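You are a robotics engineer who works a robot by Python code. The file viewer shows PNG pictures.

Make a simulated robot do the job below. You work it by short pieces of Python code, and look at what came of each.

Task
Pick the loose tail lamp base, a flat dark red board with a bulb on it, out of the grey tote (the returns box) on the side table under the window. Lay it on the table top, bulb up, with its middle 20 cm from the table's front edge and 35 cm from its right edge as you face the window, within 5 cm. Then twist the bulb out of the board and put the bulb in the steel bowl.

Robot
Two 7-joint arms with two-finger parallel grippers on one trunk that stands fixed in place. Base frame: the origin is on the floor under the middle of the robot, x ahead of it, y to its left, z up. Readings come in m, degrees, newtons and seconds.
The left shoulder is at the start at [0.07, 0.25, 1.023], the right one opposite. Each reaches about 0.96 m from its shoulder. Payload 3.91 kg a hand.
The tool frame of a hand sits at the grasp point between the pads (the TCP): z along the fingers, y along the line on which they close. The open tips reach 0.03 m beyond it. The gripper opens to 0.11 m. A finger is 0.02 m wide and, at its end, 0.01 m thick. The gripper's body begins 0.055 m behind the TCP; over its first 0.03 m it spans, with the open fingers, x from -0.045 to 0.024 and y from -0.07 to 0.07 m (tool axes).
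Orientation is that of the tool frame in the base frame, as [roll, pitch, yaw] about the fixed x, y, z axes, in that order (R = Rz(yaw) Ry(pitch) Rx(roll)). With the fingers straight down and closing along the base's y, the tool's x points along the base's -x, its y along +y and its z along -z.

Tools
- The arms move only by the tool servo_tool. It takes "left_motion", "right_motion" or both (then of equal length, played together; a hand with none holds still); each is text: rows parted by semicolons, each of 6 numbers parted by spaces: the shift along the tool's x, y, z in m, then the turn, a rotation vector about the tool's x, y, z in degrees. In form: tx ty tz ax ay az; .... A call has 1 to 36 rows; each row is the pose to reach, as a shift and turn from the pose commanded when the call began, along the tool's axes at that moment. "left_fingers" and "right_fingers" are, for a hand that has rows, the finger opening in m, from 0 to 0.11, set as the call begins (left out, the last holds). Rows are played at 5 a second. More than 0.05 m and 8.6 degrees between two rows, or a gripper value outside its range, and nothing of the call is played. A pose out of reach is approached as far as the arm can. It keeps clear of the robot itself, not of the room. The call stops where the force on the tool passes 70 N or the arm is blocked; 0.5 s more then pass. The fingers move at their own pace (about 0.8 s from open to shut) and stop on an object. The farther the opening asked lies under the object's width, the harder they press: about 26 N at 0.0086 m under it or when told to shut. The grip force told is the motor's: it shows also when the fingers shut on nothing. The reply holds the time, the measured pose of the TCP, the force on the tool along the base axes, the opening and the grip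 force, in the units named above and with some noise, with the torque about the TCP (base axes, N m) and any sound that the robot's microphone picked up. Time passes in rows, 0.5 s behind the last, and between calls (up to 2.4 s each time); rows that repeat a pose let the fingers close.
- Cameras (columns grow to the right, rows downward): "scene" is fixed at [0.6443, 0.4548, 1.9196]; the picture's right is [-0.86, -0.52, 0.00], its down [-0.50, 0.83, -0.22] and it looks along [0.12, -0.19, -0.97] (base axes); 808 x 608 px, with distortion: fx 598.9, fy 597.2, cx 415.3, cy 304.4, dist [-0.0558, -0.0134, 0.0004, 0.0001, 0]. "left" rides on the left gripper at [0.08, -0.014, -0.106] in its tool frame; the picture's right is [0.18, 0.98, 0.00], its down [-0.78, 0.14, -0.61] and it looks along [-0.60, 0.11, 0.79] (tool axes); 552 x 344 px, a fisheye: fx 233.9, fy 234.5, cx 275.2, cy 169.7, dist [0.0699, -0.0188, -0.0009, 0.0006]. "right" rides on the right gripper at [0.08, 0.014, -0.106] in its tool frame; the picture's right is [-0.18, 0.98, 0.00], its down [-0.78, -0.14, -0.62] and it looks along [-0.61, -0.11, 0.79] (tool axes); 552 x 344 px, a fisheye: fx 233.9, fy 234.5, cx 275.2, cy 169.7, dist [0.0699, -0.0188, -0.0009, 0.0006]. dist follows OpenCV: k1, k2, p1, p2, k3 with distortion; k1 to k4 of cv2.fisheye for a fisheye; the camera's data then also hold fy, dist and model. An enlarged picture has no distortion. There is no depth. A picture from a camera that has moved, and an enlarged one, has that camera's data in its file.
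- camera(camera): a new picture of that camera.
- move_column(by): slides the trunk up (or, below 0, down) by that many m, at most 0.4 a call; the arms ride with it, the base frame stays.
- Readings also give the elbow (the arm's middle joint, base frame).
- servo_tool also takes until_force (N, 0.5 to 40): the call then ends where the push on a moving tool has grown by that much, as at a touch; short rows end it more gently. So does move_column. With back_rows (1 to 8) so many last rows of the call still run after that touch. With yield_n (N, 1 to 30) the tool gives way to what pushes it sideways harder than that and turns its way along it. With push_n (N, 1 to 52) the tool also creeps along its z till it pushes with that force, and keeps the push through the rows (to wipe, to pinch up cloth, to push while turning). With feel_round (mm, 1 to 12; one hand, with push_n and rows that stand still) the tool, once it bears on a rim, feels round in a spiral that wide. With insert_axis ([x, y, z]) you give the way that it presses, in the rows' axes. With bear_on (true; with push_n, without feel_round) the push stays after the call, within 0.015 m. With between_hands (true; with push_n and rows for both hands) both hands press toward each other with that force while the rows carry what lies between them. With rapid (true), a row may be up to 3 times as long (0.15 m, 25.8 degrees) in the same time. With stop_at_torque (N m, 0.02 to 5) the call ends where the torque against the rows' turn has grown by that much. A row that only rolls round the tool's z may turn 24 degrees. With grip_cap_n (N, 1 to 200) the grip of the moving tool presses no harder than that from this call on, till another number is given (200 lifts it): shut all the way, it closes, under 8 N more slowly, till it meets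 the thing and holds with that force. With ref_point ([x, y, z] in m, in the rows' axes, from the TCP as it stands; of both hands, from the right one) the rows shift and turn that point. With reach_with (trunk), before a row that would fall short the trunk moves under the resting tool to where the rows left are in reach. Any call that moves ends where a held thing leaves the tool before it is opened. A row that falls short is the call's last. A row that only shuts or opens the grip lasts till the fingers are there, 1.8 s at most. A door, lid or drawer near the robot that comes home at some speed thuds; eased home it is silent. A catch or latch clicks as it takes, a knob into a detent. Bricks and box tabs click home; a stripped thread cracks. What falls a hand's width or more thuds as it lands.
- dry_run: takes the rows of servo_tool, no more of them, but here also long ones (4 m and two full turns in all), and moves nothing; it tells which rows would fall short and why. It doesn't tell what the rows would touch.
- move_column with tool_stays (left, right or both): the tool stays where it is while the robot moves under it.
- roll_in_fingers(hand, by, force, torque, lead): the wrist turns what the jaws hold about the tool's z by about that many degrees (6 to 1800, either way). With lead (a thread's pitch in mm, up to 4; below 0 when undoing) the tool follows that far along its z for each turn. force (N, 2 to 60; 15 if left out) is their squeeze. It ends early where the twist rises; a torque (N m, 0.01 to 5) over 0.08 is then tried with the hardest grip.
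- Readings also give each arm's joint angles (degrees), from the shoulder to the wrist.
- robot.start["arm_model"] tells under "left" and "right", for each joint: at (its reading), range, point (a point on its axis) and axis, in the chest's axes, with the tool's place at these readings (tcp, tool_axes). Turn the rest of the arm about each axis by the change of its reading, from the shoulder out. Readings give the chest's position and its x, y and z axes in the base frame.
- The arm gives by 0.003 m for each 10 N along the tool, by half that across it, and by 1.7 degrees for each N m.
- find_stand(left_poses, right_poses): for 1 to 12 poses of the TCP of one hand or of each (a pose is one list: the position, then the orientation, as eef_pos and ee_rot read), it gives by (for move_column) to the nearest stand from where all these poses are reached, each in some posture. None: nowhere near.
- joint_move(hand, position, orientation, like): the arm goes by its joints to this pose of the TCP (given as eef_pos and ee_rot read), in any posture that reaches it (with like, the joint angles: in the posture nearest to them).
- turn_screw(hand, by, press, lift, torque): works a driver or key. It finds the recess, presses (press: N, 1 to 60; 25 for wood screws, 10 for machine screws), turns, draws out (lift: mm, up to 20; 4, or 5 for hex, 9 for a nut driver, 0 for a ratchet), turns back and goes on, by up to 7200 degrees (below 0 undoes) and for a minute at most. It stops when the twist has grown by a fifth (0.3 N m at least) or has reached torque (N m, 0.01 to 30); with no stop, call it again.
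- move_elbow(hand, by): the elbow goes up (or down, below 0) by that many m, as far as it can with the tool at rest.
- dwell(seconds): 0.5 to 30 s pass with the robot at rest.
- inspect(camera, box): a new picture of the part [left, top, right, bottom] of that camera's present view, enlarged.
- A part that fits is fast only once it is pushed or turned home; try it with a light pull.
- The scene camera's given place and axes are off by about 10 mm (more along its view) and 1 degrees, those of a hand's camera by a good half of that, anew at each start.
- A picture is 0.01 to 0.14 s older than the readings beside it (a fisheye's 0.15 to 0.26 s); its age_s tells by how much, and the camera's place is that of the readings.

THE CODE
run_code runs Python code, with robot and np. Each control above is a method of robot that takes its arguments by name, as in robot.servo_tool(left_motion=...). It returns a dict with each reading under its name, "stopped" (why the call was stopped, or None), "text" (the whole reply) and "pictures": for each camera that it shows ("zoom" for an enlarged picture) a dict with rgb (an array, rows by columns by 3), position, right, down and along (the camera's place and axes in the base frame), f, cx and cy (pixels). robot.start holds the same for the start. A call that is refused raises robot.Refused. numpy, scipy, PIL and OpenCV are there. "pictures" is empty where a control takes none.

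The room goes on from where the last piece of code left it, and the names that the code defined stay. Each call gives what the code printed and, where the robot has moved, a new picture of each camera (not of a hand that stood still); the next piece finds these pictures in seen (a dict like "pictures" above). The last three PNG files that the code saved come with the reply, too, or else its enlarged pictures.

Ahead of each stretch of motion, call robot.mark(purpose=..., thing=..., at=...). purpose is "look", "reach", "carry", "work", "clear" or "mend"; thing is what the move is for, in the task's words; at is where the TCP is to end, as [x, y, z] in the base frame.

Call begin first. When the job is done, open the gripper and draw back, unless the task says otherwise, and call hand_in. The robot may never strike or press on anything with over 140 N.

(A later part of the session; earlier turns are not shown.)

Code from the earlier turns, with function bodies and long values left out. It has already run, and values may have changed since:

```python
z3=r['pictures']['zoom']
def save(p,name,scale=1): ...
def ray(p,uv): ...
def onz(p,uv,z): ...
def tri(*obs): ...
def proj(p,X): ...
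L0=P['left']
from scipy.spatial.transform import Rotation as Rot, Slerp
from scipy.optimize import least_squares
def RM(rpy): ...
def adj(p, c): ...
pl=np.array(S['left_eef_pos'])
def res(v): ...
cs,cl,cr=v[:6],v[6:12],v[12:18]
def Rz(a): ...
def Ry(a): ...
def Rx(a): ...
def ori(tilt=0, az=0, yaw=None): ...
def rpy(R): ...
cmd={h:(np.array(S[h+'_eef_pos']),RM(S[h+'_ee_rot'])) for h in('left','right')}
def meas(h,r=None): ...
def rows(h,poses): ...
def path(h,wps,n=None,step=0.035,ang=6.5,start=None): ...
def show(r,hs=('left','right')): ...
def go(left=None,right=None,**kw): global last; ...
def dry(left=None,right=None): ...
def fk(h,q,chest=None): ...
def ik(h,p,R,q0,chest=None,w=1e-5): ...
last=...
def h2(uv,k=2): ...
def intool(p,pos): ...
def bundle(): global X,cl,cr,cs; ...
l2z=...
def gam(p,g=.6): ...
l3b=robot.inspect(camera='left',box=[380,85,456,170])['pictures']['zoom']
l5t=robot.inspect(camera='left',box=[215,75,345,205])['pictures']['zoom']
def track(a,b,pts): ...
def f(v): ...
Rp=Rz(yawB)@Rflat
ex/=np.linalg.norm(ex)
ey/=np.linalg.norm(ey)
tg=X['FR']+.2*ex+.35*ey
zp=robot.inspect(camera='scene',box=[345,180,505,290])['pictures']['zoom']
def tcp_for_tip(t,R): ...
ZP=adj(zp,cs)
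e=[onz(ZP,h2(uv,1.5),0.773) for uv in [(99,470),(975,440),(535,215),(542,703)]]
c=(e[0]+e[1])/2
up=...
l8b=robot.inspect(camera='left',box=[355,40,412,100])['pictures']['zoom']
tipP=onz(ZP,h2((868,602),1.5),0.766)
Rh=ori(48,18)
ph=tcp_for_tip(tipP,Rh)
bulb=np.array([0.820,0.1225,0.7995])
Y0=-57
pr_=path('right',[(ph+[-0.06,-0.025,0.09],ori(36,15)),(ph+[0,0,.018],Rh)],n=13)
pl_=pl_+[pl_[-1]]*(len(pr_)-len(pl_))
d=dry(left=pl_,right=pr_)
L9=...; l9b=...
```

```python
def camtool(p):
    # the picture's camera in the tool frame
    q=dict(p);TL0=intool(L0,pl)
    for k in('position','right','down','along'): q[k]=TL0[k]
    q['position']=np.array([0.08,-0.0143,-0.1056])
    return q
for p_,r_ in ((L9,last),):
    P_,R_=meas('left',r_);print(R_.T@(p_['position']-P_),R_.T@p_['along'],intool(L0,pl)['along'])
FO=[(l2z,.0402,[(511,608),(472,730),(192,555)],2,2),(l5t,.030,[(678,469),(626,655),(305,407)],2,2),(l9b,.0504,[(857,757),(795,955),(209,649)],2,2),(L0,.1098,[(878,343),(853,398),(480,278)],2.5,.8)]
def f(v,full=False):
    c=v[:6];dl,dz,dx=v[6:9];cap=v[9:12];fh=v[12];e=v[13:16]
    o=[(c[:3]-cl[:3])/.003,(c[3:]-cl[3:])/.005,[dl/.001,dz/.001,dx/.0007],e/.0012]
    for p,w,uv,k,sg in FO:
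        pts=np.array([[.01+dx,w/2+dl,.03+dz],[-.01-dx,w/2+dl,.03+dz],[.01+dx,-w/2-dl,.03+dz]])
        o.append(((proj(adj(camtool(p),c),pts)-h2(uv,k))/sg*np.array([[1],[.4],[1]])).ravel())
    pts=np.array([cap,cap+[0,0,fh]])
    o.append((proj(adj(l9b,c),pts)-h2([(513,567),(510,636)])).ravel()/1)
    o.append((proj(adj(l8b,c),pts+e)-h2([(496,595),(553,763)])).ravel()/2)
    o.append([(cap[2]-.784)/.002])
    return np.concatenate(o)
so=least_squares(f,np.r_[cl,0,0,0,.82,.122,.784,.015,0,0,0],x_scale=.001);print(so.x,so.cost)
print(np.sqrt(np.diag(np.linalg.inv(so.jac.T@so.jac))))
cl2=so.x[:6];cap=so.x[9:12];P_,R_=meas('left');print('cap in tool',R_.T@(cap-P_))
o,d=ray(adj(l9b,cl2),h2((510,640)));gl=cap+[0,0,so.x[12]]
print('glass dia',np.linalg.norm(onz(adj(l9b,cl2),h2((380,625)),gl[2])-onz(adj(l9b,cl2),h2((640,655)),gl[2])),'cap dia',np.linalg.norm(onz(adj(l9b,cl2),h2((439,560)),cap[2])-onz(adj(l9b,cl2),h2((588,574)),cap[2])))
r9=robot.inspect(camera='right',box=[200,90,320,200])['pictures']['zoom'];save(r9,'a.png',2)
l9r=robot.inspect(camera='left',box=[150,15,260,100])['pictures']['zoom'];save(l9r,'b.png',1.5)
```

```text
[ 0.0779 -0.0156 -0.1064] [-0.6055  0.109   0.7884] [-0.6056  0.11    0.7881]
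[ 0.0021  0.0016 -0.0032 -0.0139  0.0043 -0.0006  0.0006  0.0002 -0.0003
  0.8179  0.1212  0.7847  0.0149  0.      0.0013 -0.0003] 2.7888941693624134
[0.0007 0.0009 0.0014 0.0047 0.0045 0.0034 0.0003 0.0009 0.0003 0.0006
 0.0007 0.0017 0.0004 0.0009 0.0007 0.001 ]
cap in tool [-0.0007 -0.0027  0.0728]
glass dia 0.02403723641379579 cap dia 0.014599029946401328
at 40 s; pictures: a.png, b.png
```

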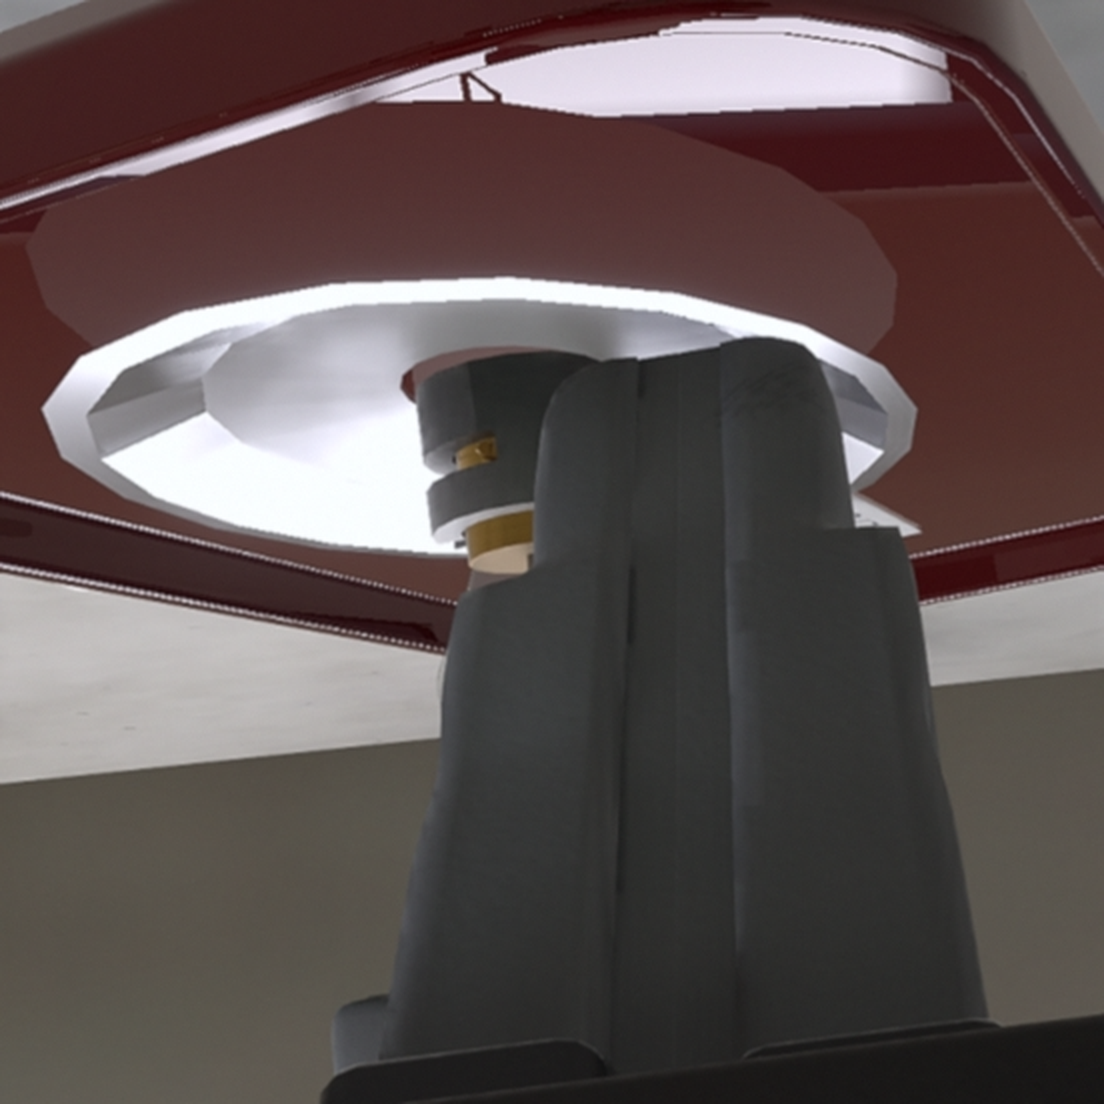

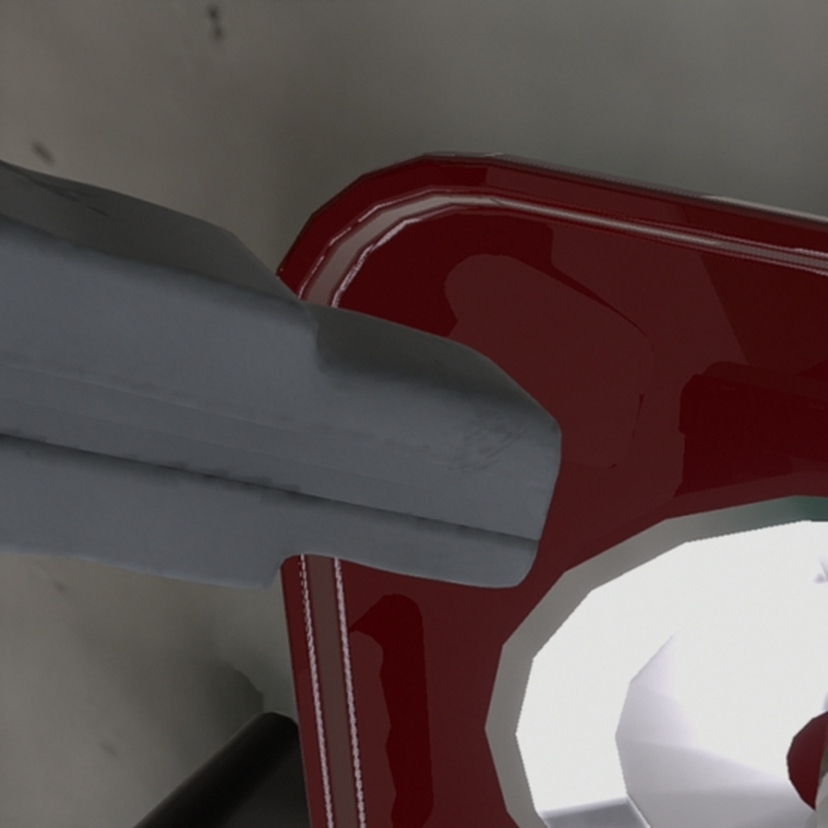

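```python
def tcp_of(p):
    T0=camtool(p);A=np.stack([p[k] for k in('right','down','along')],1);B=np.stack([T0[k] for k in('right','down','along')],1)
    R=Rot.from_matrix(A@B.T).as_matrix();return p['position']-R@T0['position'],R
Pc,Rc=tcp_of(l9b);print(Pc,rpy(Rc),cmd['left'][0],tcp_of(L9)[0],tcp_of(l9r)[0])
pb=cmd['left'][0]+(cap-Pc);pb[2]=0.8205;print(pb)
Rb0=ori(0,Y0)
robot.mark(purpose='reach',thing='bulb',at=pb.tolist())
r=go(left=path('left',[(pb,Rb0)],n=5),right=path('right',[(ph+[0,0,.003],Rh)],n=5),left_fingers=0.04)
robot.mark(purpose='work',thing='tail lamp base',at=ph.tolist())
r=go(right=[cmd['right']]*4,push_n=10,bear_on=True,insert_axis=(Rh.T@np.array([0,0,-1.])).round(4).tolist())
l10=robot.inspect(camera='left',box=[215,75,325,185])['pictures']['zoom'];save(l10,'b.png',2)
r10=robot.inspect(camera='right',box=[200,90,320,200])['pictures']['zoom'];save(r10,'a.png',2)
```

```text
[0.8199 0.1209 0.8583] [-179.7784   -0.0215  122.6385] [0.82   0.1225 0.8595] [0.8199 0.1209 0.8583] [0.8199 0.1209 0.8583]
[0.818  0.1229 0.8205]
t 41.3 stopped None chest [0.0052, 0.001, 1.0237]
left [0.818, 0.1214, 0.8192] [-179.8, 0.0, 122.7] F [-0.3, -0.2, -0.6] M [0.01, 0.02, 0.0] w 0.0403 0.1 q [88.8, 4.5, -88.0, 29.7, 87.7, -89.8, -32.1] el [0.4684, 0.2597, 1.0123]
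right [0.7325, 0.1198, 0.7991] [-180.0, 48.0, -162.0] F [0.3, -0.8, -0.7] M [0.01, 0.02, 0.04] w 0.0001 17.9 q [89.1, 4.6, -103.1, 77.9, -136.2, 55.6, -104.1] el [0.4725, -0.2618, 1.0113]
  > left joints allow a turn about the tool's z of: [140.0, -200.0]
  > right joints allow a turn about the tool's z of: [310.0, -100.0]
t 42.5 stopped None chest [0.0037, 0.0004, 1.0225]
right [0.7327, 0.1209, 0.793] [-179.9, 48.6, -161.9] F [-0.1, 0.2, 11.4] M [0.0, -0.18, 0.02] w 0.0001 18.1 q [88.4, 4.5, -103.4, 77.6, -137.5, 55.1, -103.4] el [0.4715, -0.2621, 1.0065]
  > right joints allow a turn about the tool's z of: [310.0, -100.0]
at 43 s; pictures: scene, right, left, b.png, a.png
```

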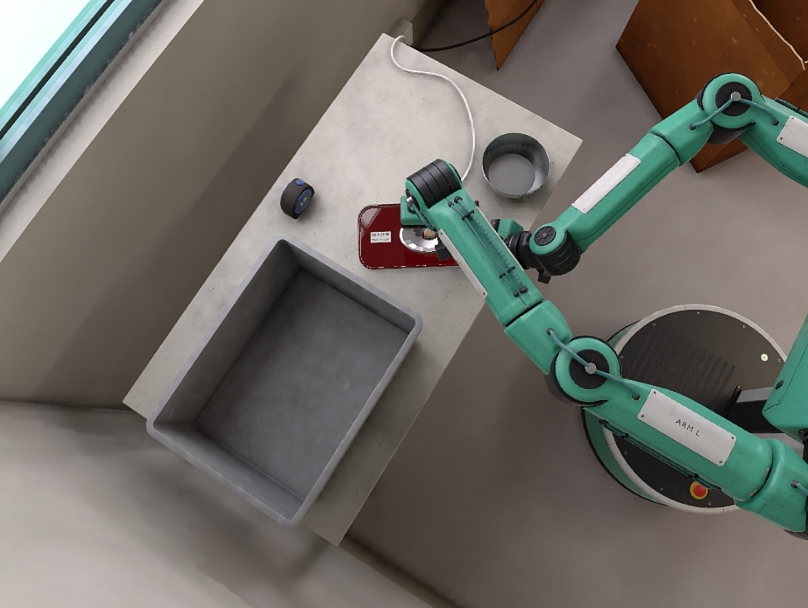

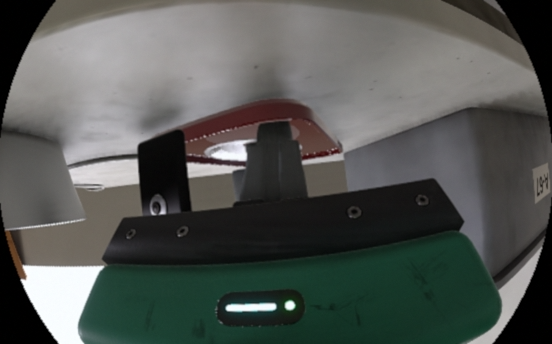

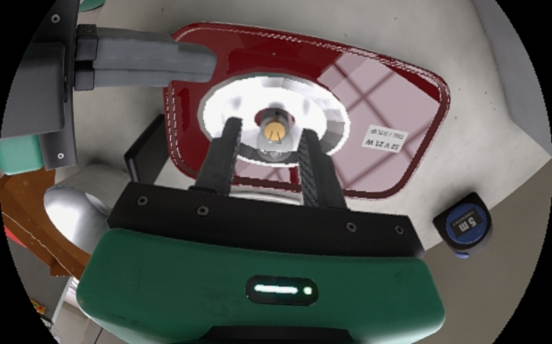

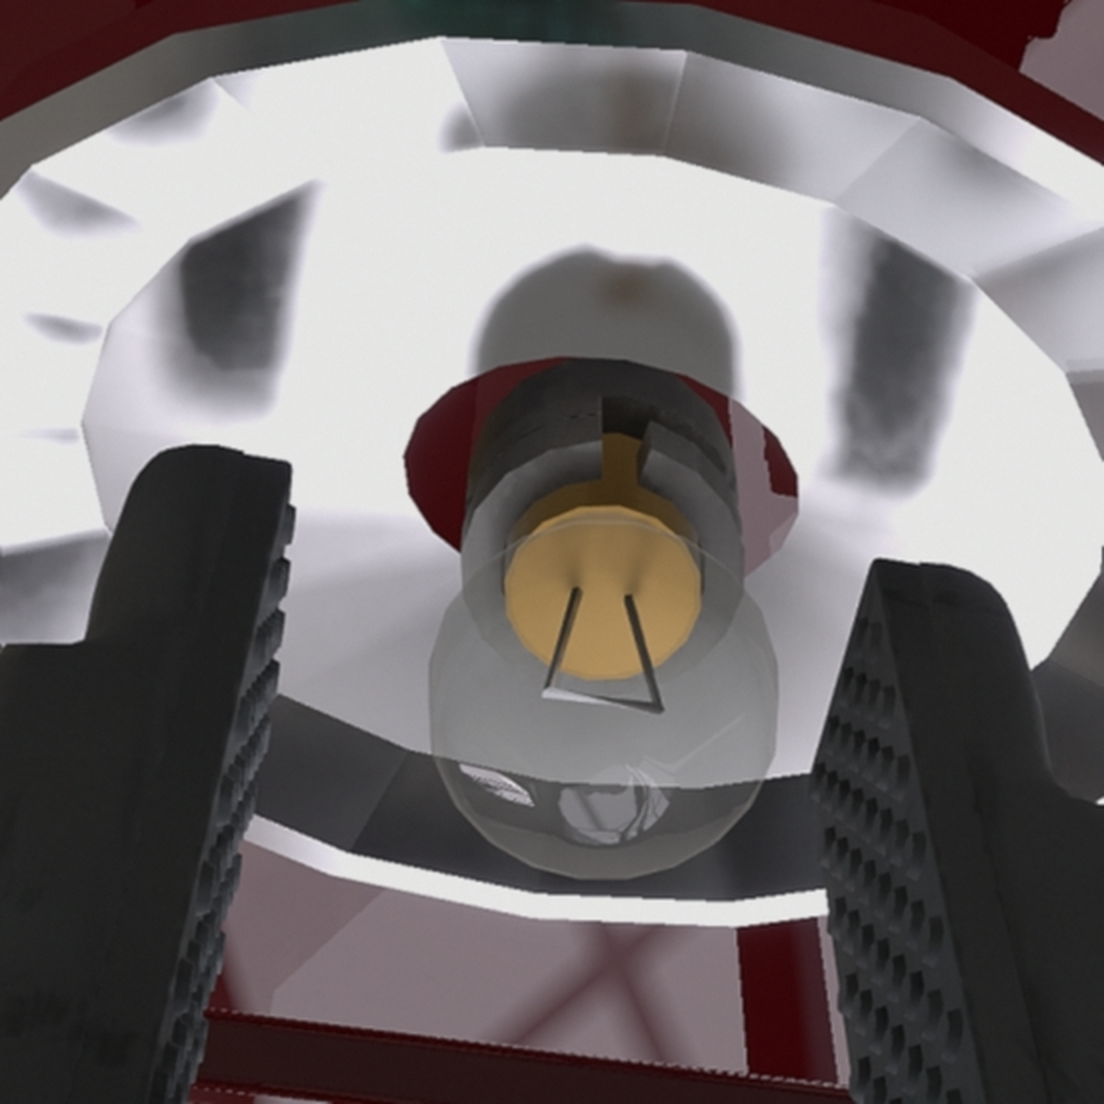

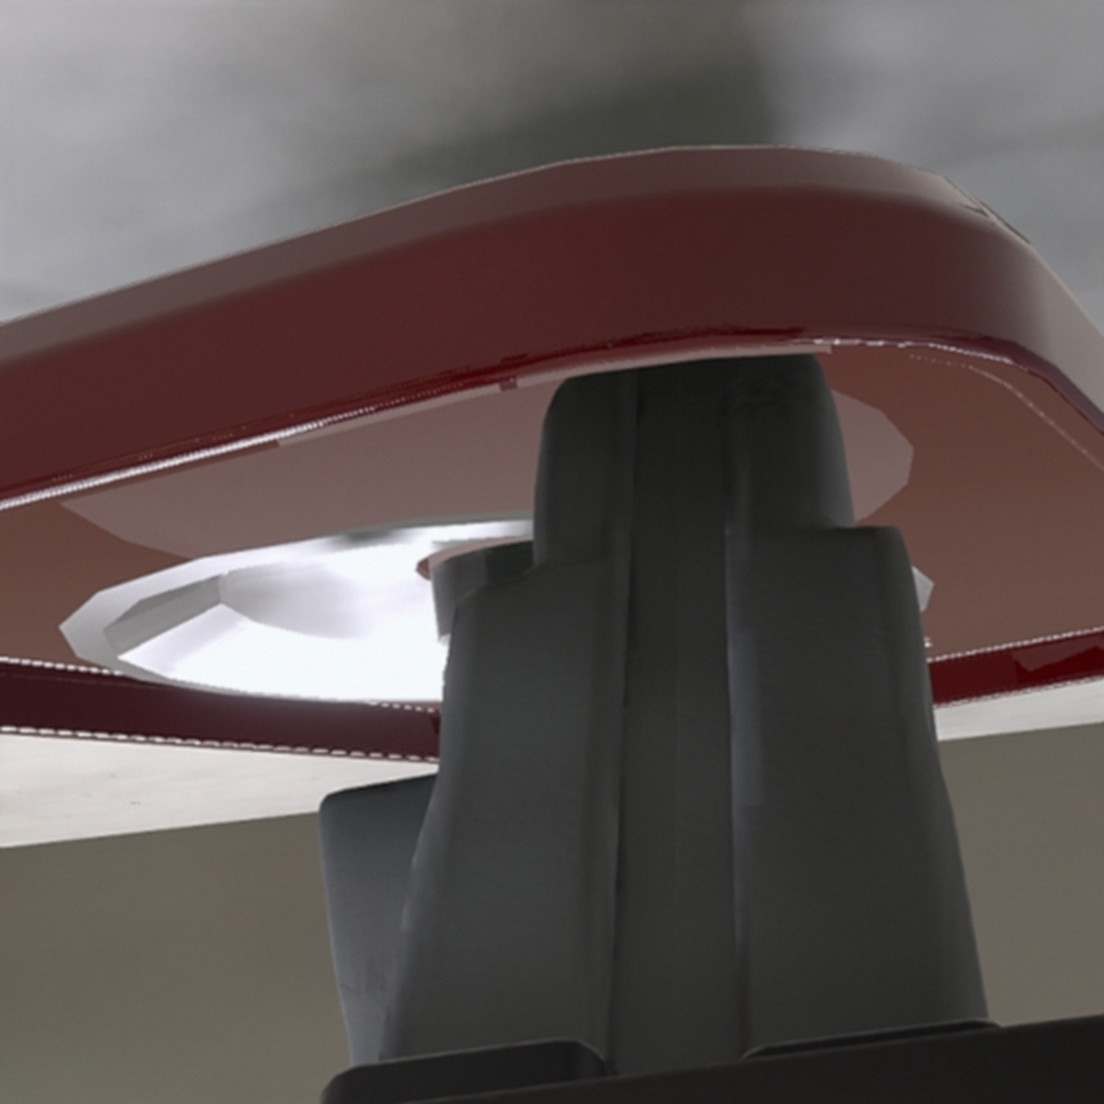

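```python
show(last,['left'])
Pc10,Rc10=tcp_of(l10);print(Pc10,cmd['left'][0])
T10=adj(camtool(l10),cl2)
print(proj(T10,[[.0097,.0208,.0302],[-.0097,.0208,.0302],[.0097,-.0208,.0302]])*2+.5)
for z in (.033,.0345,.036,.0375):
    print(z,'cap',onz(T10,h2((603,592)),z),'fil',onz(T10,h2((603,701)),z-.0149),'dia',np.linalg.norm(onz(T10,h2((505,582)),z)-onz(T10,h2((701,602)),z)))
Xc,e=tri((adj(l10,cl2),h2((603,592))),(adj(l9b,cl2),h2((513,567))),(adj(l8b,cl2),h2((496,595))));print(Xc,e,Rc10.T@(Xc-Pc10))
```

```text
t 42.5 stopped None chest [0.0037, 0.0004, 1.0225]
left [0.8177, 0.1228, 0.8206] [-179.8, 0.0, 122.7] F [0.0, -0.7, 0.0] M [0.0, 0.0, -0.03] w 0.0403 0.1 q [88.7, 4.4, -88.0, 29.3, 87.7, -89.7, -32.3] el [0.4684, 0.2597, 1.0123]
  > right joints allow a turn about the tool's z of: [310.0, -100.0]
[0.8168 0.122  0.8196] [0.818  0.1229 0.8205]
[[878.0464 559.8709]
 [812.2154 783.0114]
 [290.5331 461.7372]]
0.033 cap [0.0021 0.0024 0.033 ] fil [0.0021 0.0024 0.0181] dia 0.014391773435684877
0.0345 cap [0.0012 0.0026 0.0345] fil [0.0012 0.0026 0.0196] dia 0.014543694460242548
0.036 cap [0.0004 0.0027 0.036 ] fil [0.0003 0.0027 0.0211] dia 0.01469561548480021
0.0375 cap [-0.0004  0.0029  0.0375] fil [-0.0007  0.0029  0.0226] dia 0.014847536509357873
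[0.8186 0.1223 0.7835] [0.001384314613947947, 0.001475233971296801, 0.00013017455826174317] [-0.0007  0.0017  0.0361]
at 43 s; pictures: none, as the robot has not moved
```

```python
pb2=pb+Rb0@np.array([0.0003,0.0025,0.0005])
robot.mark(purpose='reach',thing='bulb',at=pb2.tolist())
r=go(left=[(pb2,Rb0)]*5,left_fingers=0.0,grip_cap_n=20);show(r,['right'])
l11=robot.inspect(camera='left',box=[215,75,325,185])['pictures']['zoom'];save(l11,'b.png',2)
```

```text
t 43.6 stopped None chest [0.0041, 0.0005, 1.0224]
left [0.8207, 0.1244, 0.8188] [179.8, -0.1, 122.7] F [2.1, -0.1, -0.4] M [-0.03, 0.0, 0.0] w 0.0226 17.9 q [88.7, 4.2, -87.9, 28.8, 87.4, -89.5, -32.7] el [0.471, 0.2586, 1.0141]
  > left joints allow a turn about the tool's z of: [130.0, -200.0]
t 43.6 stopped None chest [0.0041, 0.0005, 1.0224]
right [0.7328, 0.1209, 0.793] [-179.9, 48.6, -161.9] F [-0.3, -0.8, 10.2] M [0.05, -0.16, -0.01] w 0.0001 17.8 q [88.5, 4.5, -103.4, 77.7, -137.4, 55.2, -103.4] el [0.4715, -0.2621, 1.0065]
  > left joints allow a turn about the tool's z of: [130.0, -200.0]
at 44 s; pictures: scene, left, b.png
```

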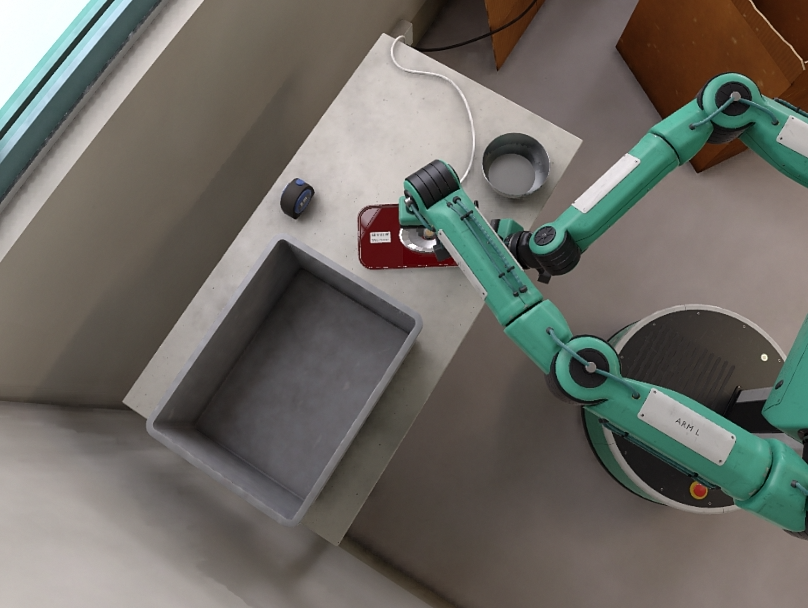

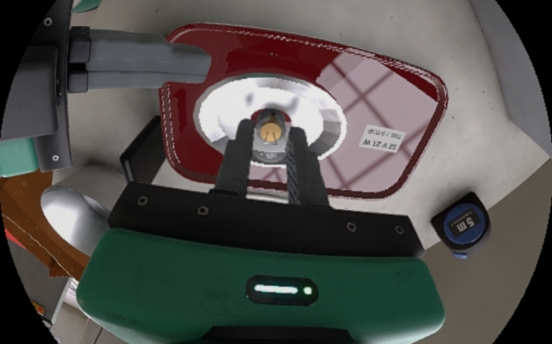

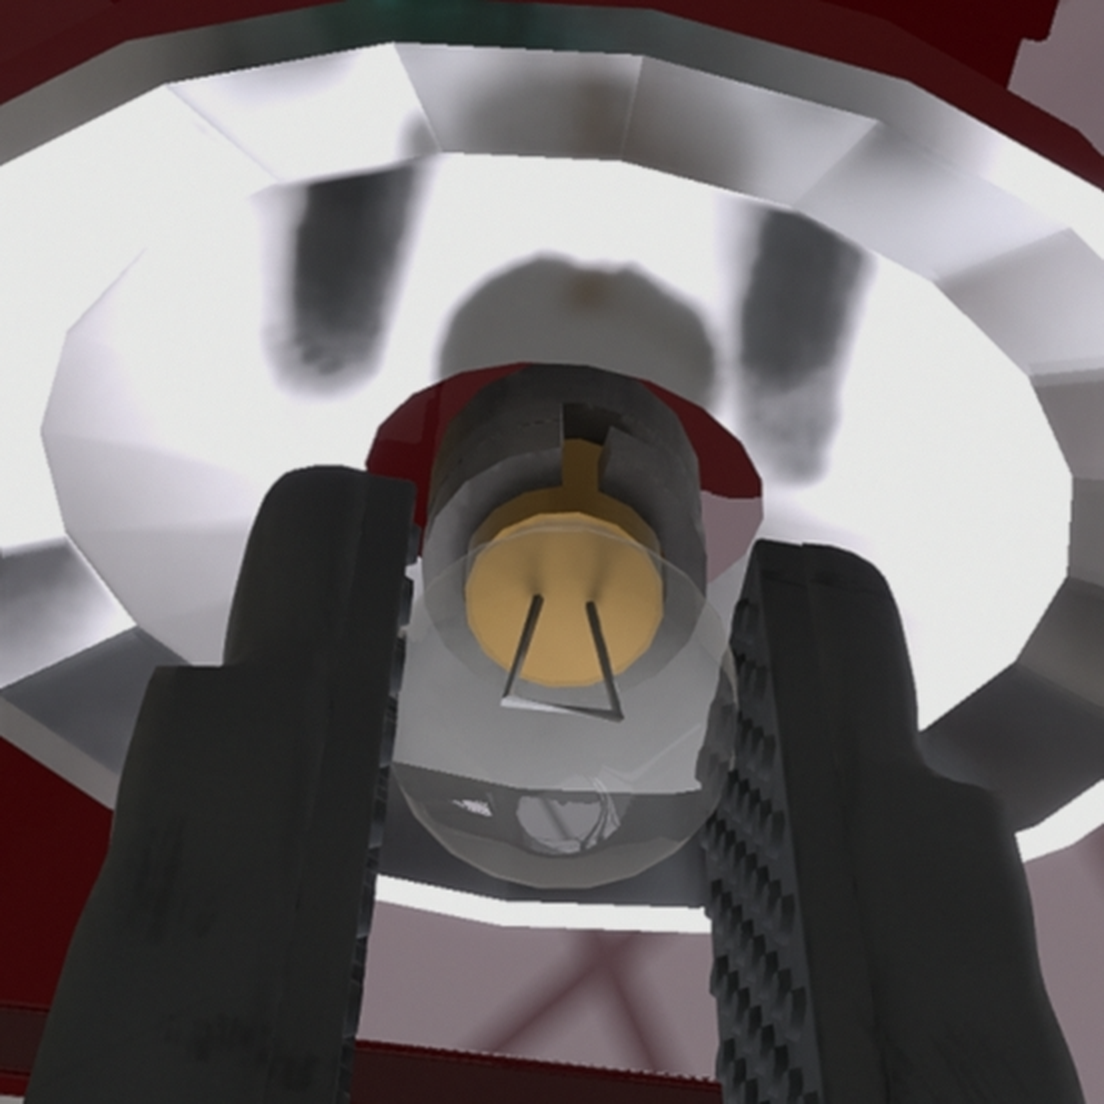

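```python
robot.mark(purpose='work',thing='bulb',at=pb2.tolist())
angs=[0,0,0,2,5,10,16,22,28,34,40,46,52,58,64,70,75,79,82]
r=go(left=[(pb2,ori(0,Y0+a)) for a in angs],push_n=10,stop_at_torque=0.15);show(r,['right'])
l12=robot.inspect(camera='left',box=[215,75,325,185])['pictures']['zoom'];save(gam(l12,.75),'b.png',2)
```

```text
t 47.8 stopped None chest [0.0022, 0.001, 1.0235]
left [0.8205, 0.124, 0.8191] [-179.9, 0.2, -155.4] F [-0.8, -0.8, 11.0] M [-0.01, 0.08, -0.01] w 0.0226 18.2 q [87.3, 3.6, -82.3, 27.8, 81.9, -90.9, 48.5] el [0.4713, 0.2551, 1.0085]
  > left joints allow a turn about the tool's z of: [220.0, -120.0]
t 47.8 stopped None chest [0.0022, 0.001, 1.0235]
right [0.7311, 0.1206, 0.7934] [-179.9, 48.6, -161.9] F [-0.2, 0.6, 8.6] M [0.03, -0.12, -0.01] w 0.0001 18.1 q [88.4, 4.5, -103.5, 77.5, -137.5, 55.0, -103.4] el [0.4665, -0.2614, 1.0088]
  > left joints allow a turn about the tool's z of: [220.0, -120.0]
at 48 s; pictures: scene, left, b.png
```

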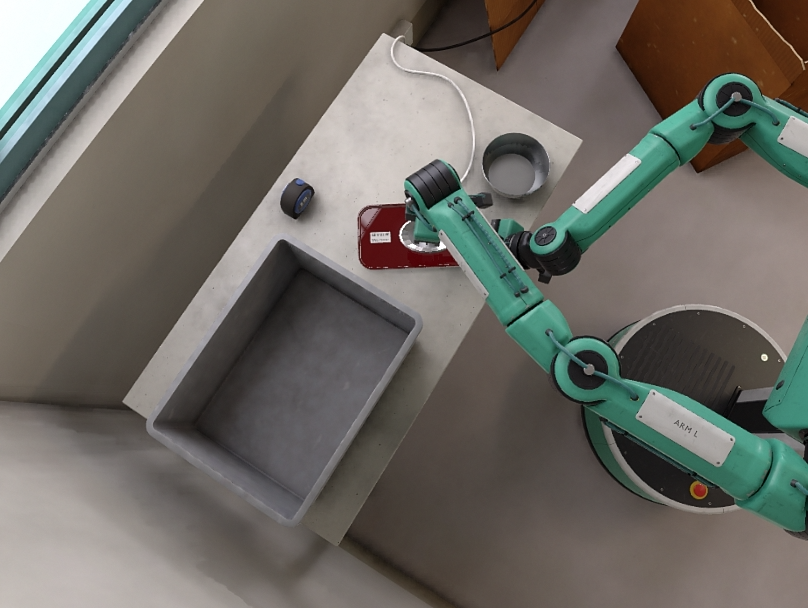

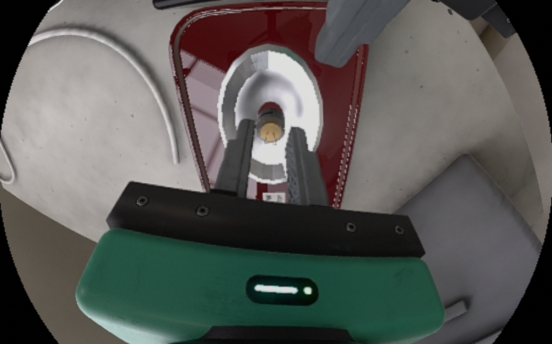

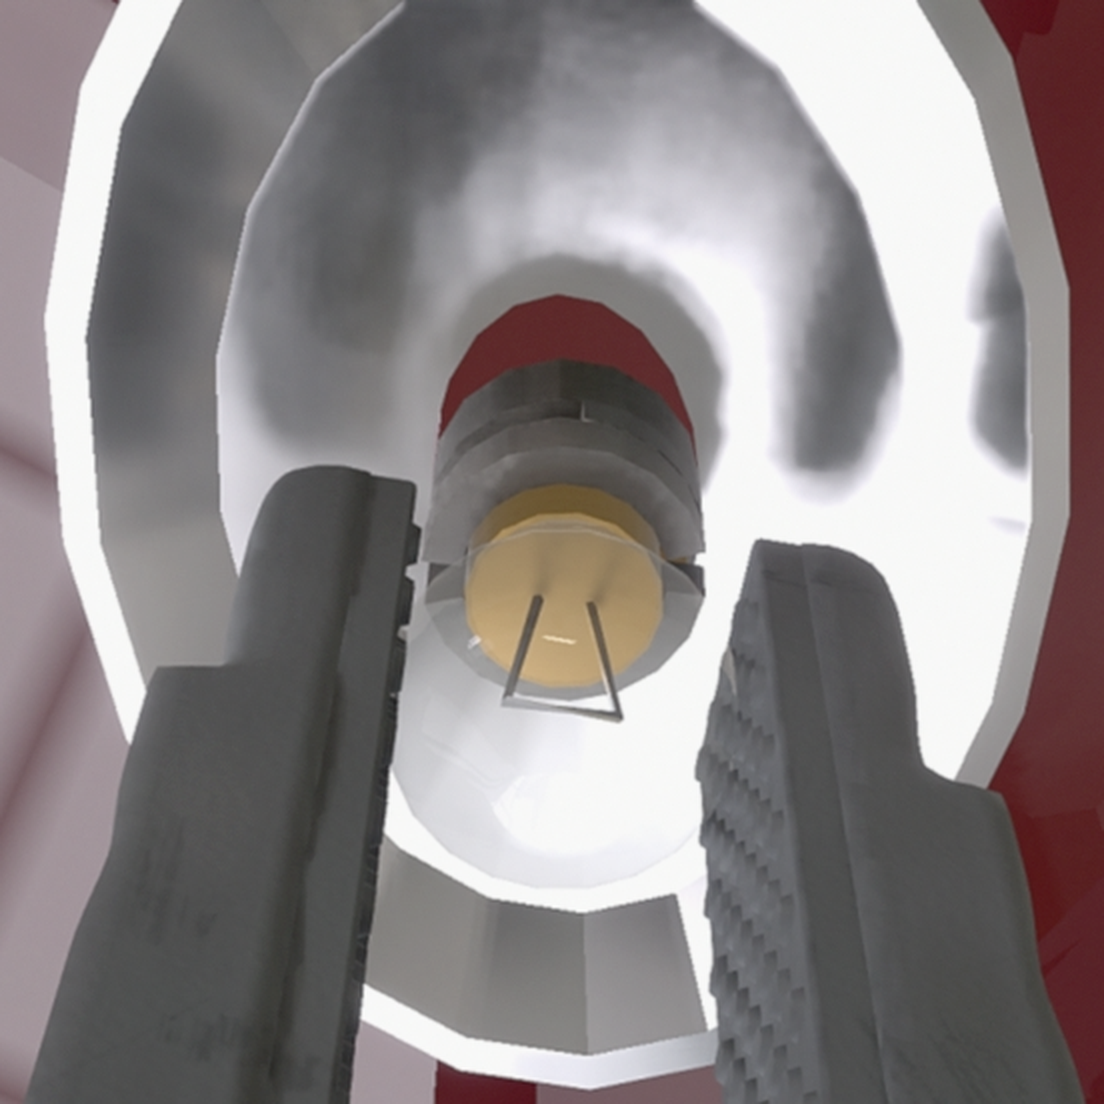

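```python
cmd['left']=(pb2,ori(0,Y0+82))
r=go(left=[(pb2,ori(0,Y0+a)) for a in (84,86,88,90,91.5,93,94.5)],push_n=8,stop_at_torque=0.08);show(r,['right'])
l13=robot.inspect(camera='left',box=[245,100,300,155])['pictures']['zoom'];save(gam(l13,.7),'b.png',2)
```

```text
t 49.7 stopped None chest [0.0024, 0.0011, 1.0235]
left [0.8203, 0.1243, 0.8191] [180.0, 0.2, -142.9] F [0.6, 0.0, 8.7] M [0.03, 0.08, -0.01] w 0.0226 17.9 q [87.1, 3.8, -81.4, 28.3, 80.9, -91.1, 61.2] el [0.4703, 0.2568, 1.0053]
  > left joints allow a turn about the tool's z of: [230.0, -110.0]
t 49.7 stopped None chest [0.0024, 0.0011, 1.0235]
right [0.7312, 0.1208, 0.7934] [-179.8, 48.6, -161.9] F [-0.3, 0.6, 9.7] M [0.0, -0.14, 0.03] w 0.0001 18.3 q [88.4, 4.5, -103.5, 77.6, -137.5, 55.1, -103.4] el [0.4702, -0.2616, 1.0097]
  > left joints allow a turn about the tool's z of: [230.0, -110.0]
at 50 s; pictures: scene, left, b.png
```

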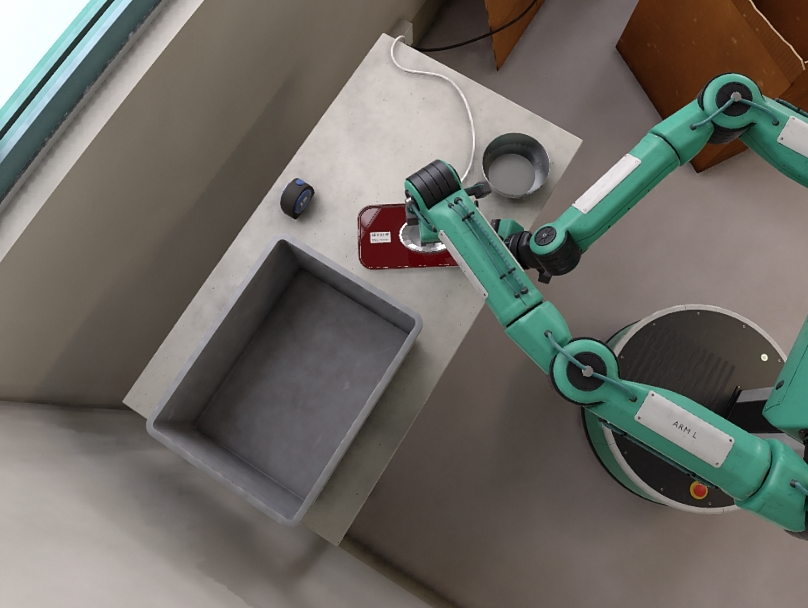

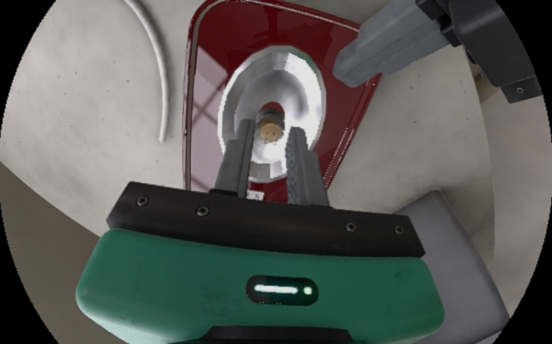

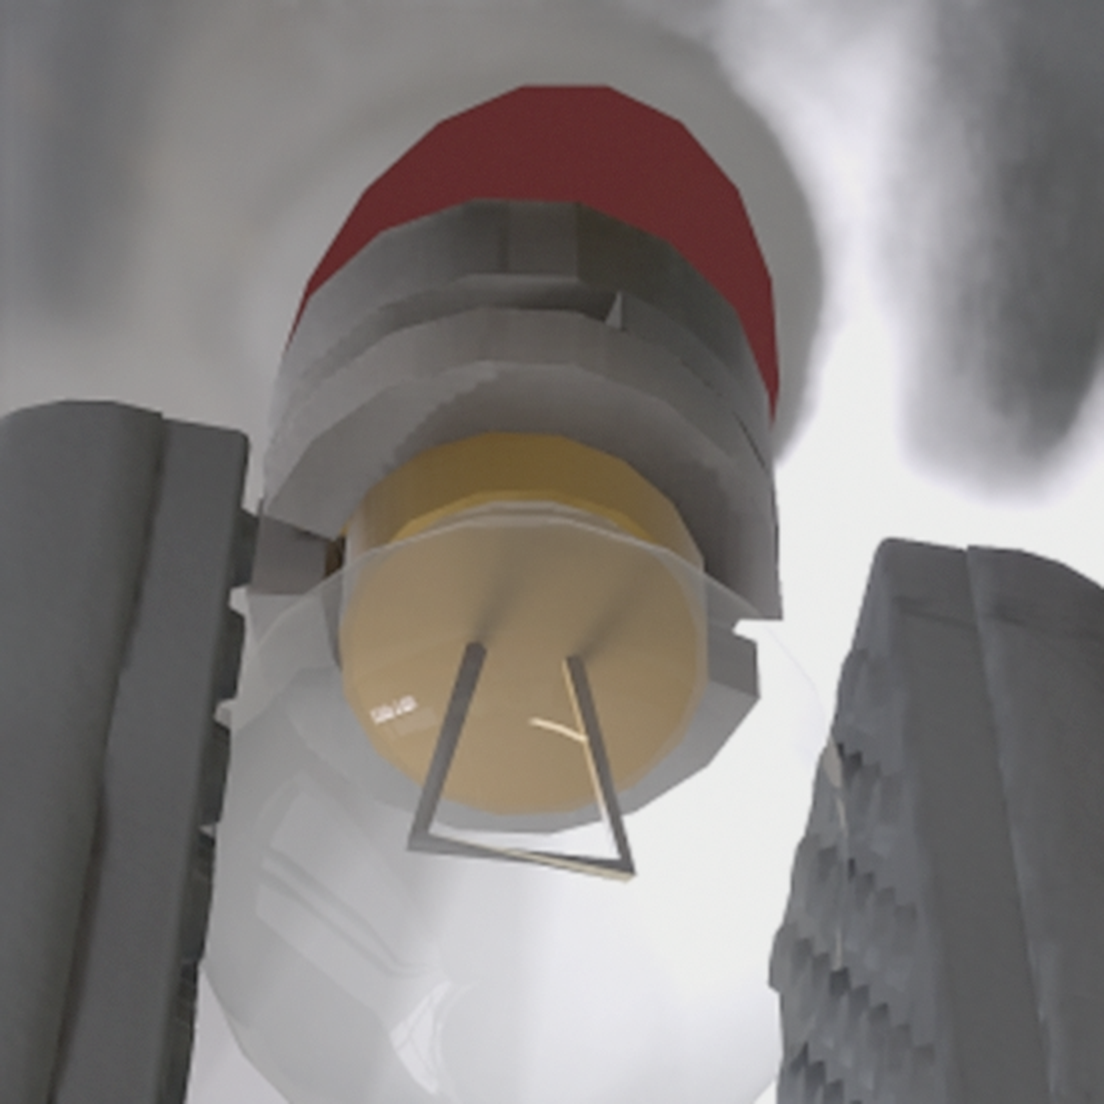

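```python
T13=adj(camtool(l13),cl2)
zc=.0355
c13=onz(T13,h2((525,651)),zc);print('cap',c13)
def az(v): return np.degrees(np.arctan2(v[1],v[0]))
zs=zc+.003
for nm,uv in dict(L_near_out=(260,513),L_near_in=(337,540),L_far_out=(247,590),R_near_out=(782,618),R_far_out=(760,698),R_far_in=(708,678)).items():
    q=onz(T13,h2(uv),zs)-c13;print(nm,q,az(q).round(1),np.linalg.norm(q[:2]).round(4))
f1,f2=[onz(T13,h2(uv),zc-.0149) for uv in((418,843),(626,872))];print('filament az',az(f2-f1))
T11=adj(camtool(l11),cl2);f1,f2=[onz(T11,h2(uv),zc-.0149) for uv in((506,701),(619,716))];print('filament az before',az(f2-f1))
c11=onz(T11,h2((565,599)),zc)
for uv in((563,444),(607,452)):
    q=onz(T11,h2(uv),zs)-c11;print('slot before',az(q),np.linalg.norm(q[:2]))
# pin in the close picture from the tote
B3=adj(l3b,cl2);c3=onz(B3,h2((464,556)),.7885)
for nm,uv in dict(s1=(563,392),s2=(621,403)).items():
    q=onz(B3,h2(uv),.7855)-c3;print(nm,az(q).round(1),np.linalg.norm(q[:2]).round(4))
for z in(.782,.781,.780,.779):
    q=onz(B3,h2((284,409)),z)-c3;print('pin',z,az(q).round(1),np.linalg.norm(q[:2]).round(4))
f1,f2=[onz(B3,h2(uv),.7885+.0149) for uv in((459,750),(583,769))];print('fil',az(f2-f1))
```

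```text
cap [-0.0005  0.      0.0355]
L_near_out [ 0.0025 -0.0112  0.003 ] -77.2 0.0115
L_near_in [ 0.0019 -0.008   0.003 ] -76.6 0.0082
L_far_out [-0.001  -0.0112  0.003 ] -94.9 0.0113
R_near_out [0.0017 0.0102 0.003 ] 80.6 0.0104
R_far_out [-0.0021  0.0101  0.003 ] 101.7 0.0103
R_far_in [-0.0016  0.0078  0.003 ] 101.3 0.008
filament az 88.89777492334112
filament az before 88.45001276245809
slot before -10.806003349720818 0.011027509866998143
slot before 6.21986964947097 0.010857087396911401
s1 -170.0 0.0101
s2 169.9 0.0101
pin 0.782 -101.1 0.012
pin 0.781 -97.4 0.011
pin 0.78 -93.1 0.01
pin 0.779 -87.8 0.0091
fil 91.0876785004643
at 50 s; pictures: none, as the robot has not moved
```

```python
Ru=ori(0,Y0+94.5)
pz=np.array([pb2[0],pb2[1],0.8191-0.0026]);cmd['left']=(pz,Ru)
robot.mark(purpose='work',thing='bulb',at=(pz+[0,0,.03]).tolist())
r=go(left=[(pz+[0,0,d],Ru) for d in (.001,.0025,.004,.0055,.007,.0085,.010)],until_force=13);show(r,['right'])
l14=robot.inspect(camera='left',box=[215,75,325,185])['pictures']['zoom'];save(gam(l14,.75),'b.png',2)
r14=robot.camera(camera='right')['pictures']['right'];save(r14,'a.png',1.5)
```

```text
t 52.2 stopped None chest [0.004, -0.0001, 1.0234]
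left [0.8204, 0.1246, 0.8261] [180.0, -0.1, -142.9] F [-1.8, -1.8, -0.2] M [-0.11, 0.07, -0.01] w 0.0226 18.0 q [87.5, 3.6, -81.0, 27.7, 81.0, -91.8, 60.8] el [0.4697, 0.2578, 1.0106]
  > left joints allow a turn about the tool's z of: [230.0, -110.0]
t 52.2 stopped None chest [0.004, -0.0001, 1.0234]
right [0.7323, 0.1208, 0.7931] [-179.9, 48.7, -162.0] F [-0.3, 0.2, 10.7] M [0.06, -0.13, 0.01] w 0.0001 18.0 q [88.4, 4.5, -103.5, 77.6, -137.5, 55.1, -103.4] el [0.4702, -0.2616, 1.0097]
  > left joints allow a turn about the tool's z of: [230.0, -110.0]
at 52 s; pictures: scene, left, b.png, a.png
```

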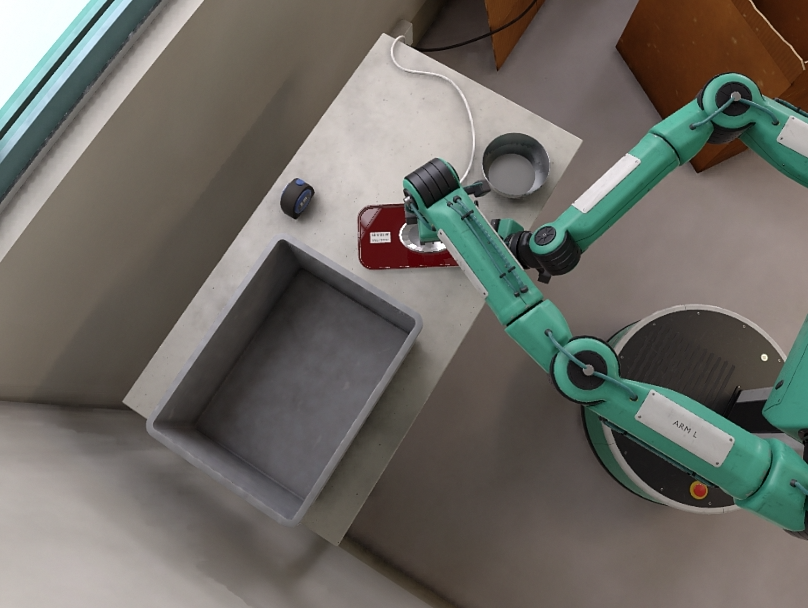

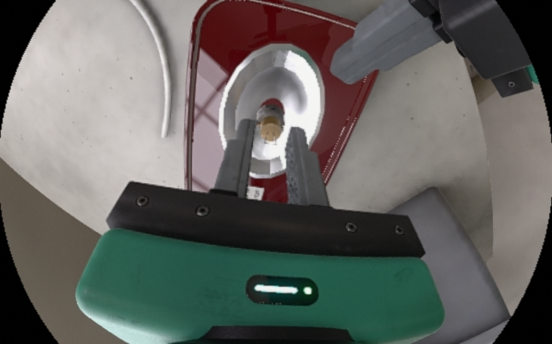

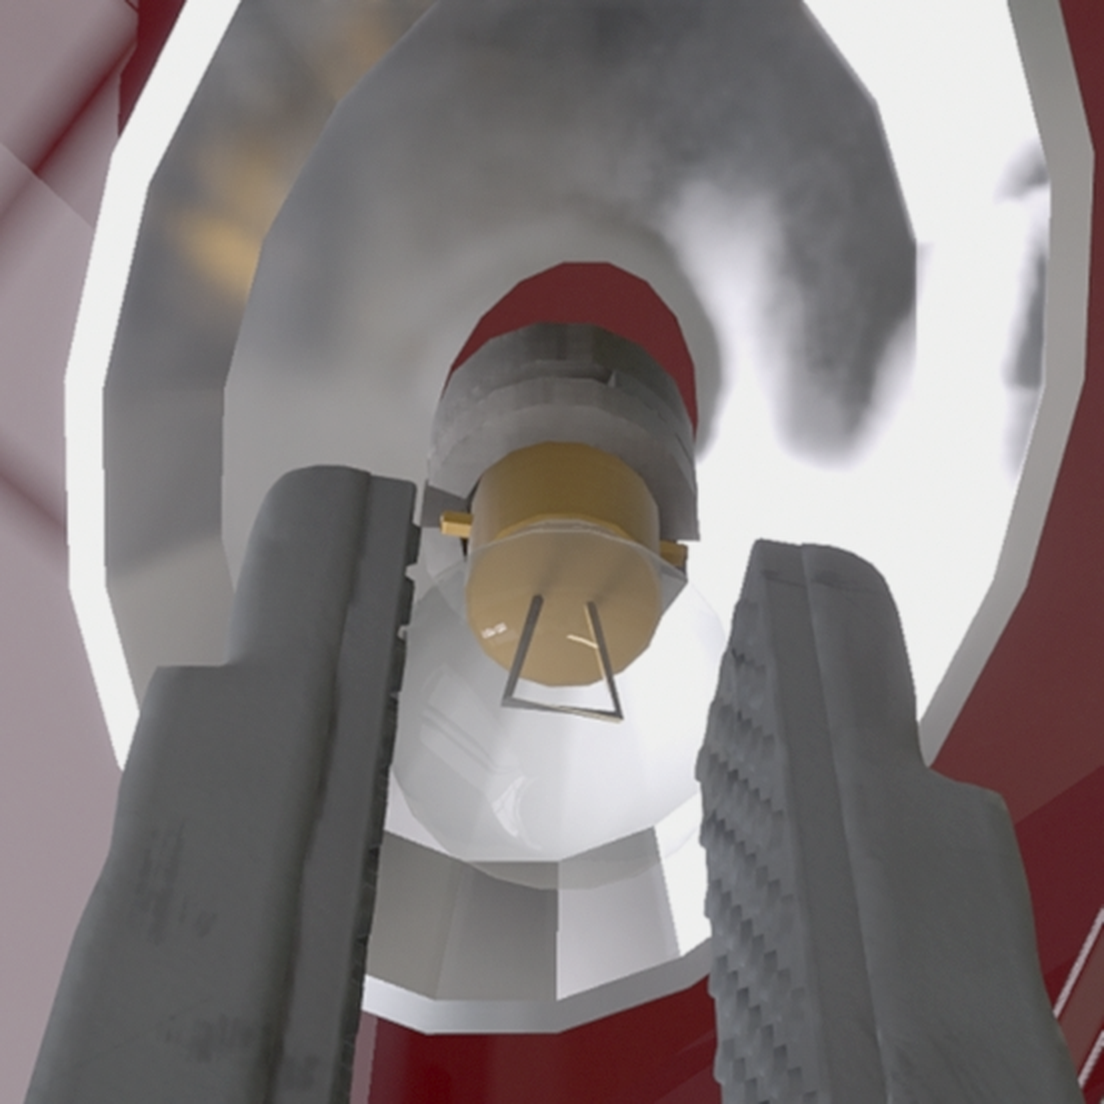

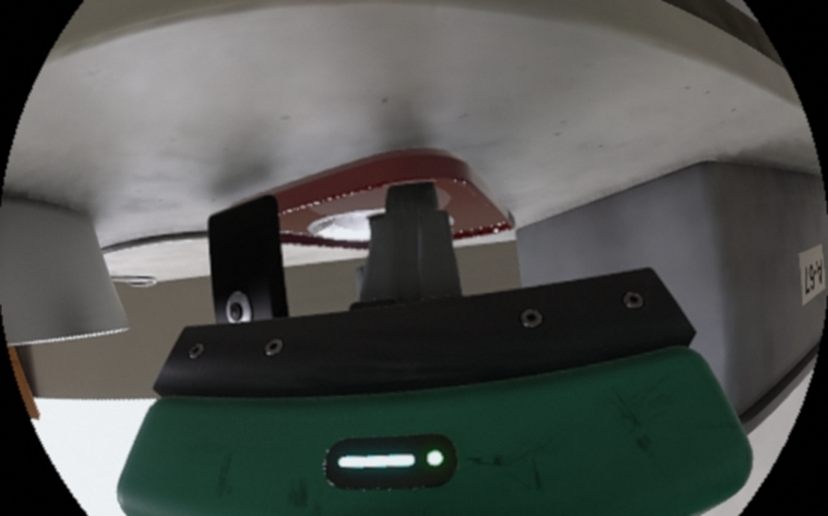

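```python
Z3=adj(z3,cs)
bc=onz(Z3,(583.5,376),0.758);print('bowl floor',bc,[onz(Z3,(593,354),z) for z in(.80,.81,.82)],np.linalg.norm(onz(Z3,(532,376),.758)-bc))
pw=np.array([bc[0],bc[1],0.758+0.0535])
p_up=np.array([pz[0]-.0003,pz[1]-.0003,0.85])
PL=path('left',[([pz[0]-.002,pz[1]-.005,0.89],Ru),([0.805,0.07,0.91],Ru),([pw[0]+.006,pw[1]+.015,0.905],Ru),([pw[0],pw[1],0.865],Ru),(pw+[0,0,.018],Ru)],n=20,start=(p_up,Ru))
p0=np.array(last['right_eef_pos'])-[0,0,.002];cmd['right']=(p0,Rh)
PR=path('right',[(p0+[-.008,-.003,.025],Rh),([0.62,0.055,0.855],ori(42,16)),([0.50,-0.10,0.89],ori(32,10))],n=13)
PR=PR+[PR[-1]]*(len(PL)-len(PR))
def pts(h,p,R,q):
    q,e=ik(h,p,R,q);J=fk(h,q)[2]
    o=[J[3]+t*(J[5]-J[3]) for t in np.linspace(0,1,10)]+[J[5]+t*(p-J[5]) for t in np.linspace(0,1,6)]+[p+R@np.array([.085,0,-.12])]
    return np.array(o),q
ql,qr=last['left_joint angles'],last['right_joint angles'];dm=[]
for (a,A_),(b,B_) in zip(PL,PR):
    u,ql=pts('left',a,A_,ql);w,qr=pts('right',b,B_,qr);dm.append(np.linalg.norm(u[:,None]-w[None],axis=2).min())
print(np.round(dm,3))
r=go(left=path('left',[(p_up,Ru)],n=4))
```

```text
bowl floor [ 0.7458 -0.0811  0.758 ] [array([ 0.7452, -0.0844,  0.8   ]), array([ 0.7442, -0.0795,  0.81  ]), array([ 0.7433, -0.0745,  0.82  ])] 0.04833553823053938
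[0.105 0.111 0.131 0.157 0.181 0.187 0.194 0.203 0.213 0.226 0.237 0.238
 0.236 0.231 0.227 0.216 0.205 0.197 0.193 0.191]
t 53.3 stopped None chest [0.0043, 0.0003, 1.0234]
left [0.8203, 0.1262, 0.8476] [180.0, 0.2, -142.9] F [-0.4, 0.0, 0.6] M [0.03, 0.01, 0.02] w 0.0226 18.1 q [89.1, 3.9, -80.3, 28.4, 80.7, -93.5, 61.2] el [0.4709, 0.2591, 1.0162]
  > left joints allow a turn about the tool's z of: [230.0, -110.0]
at 53 s; pictures: scene, left
```

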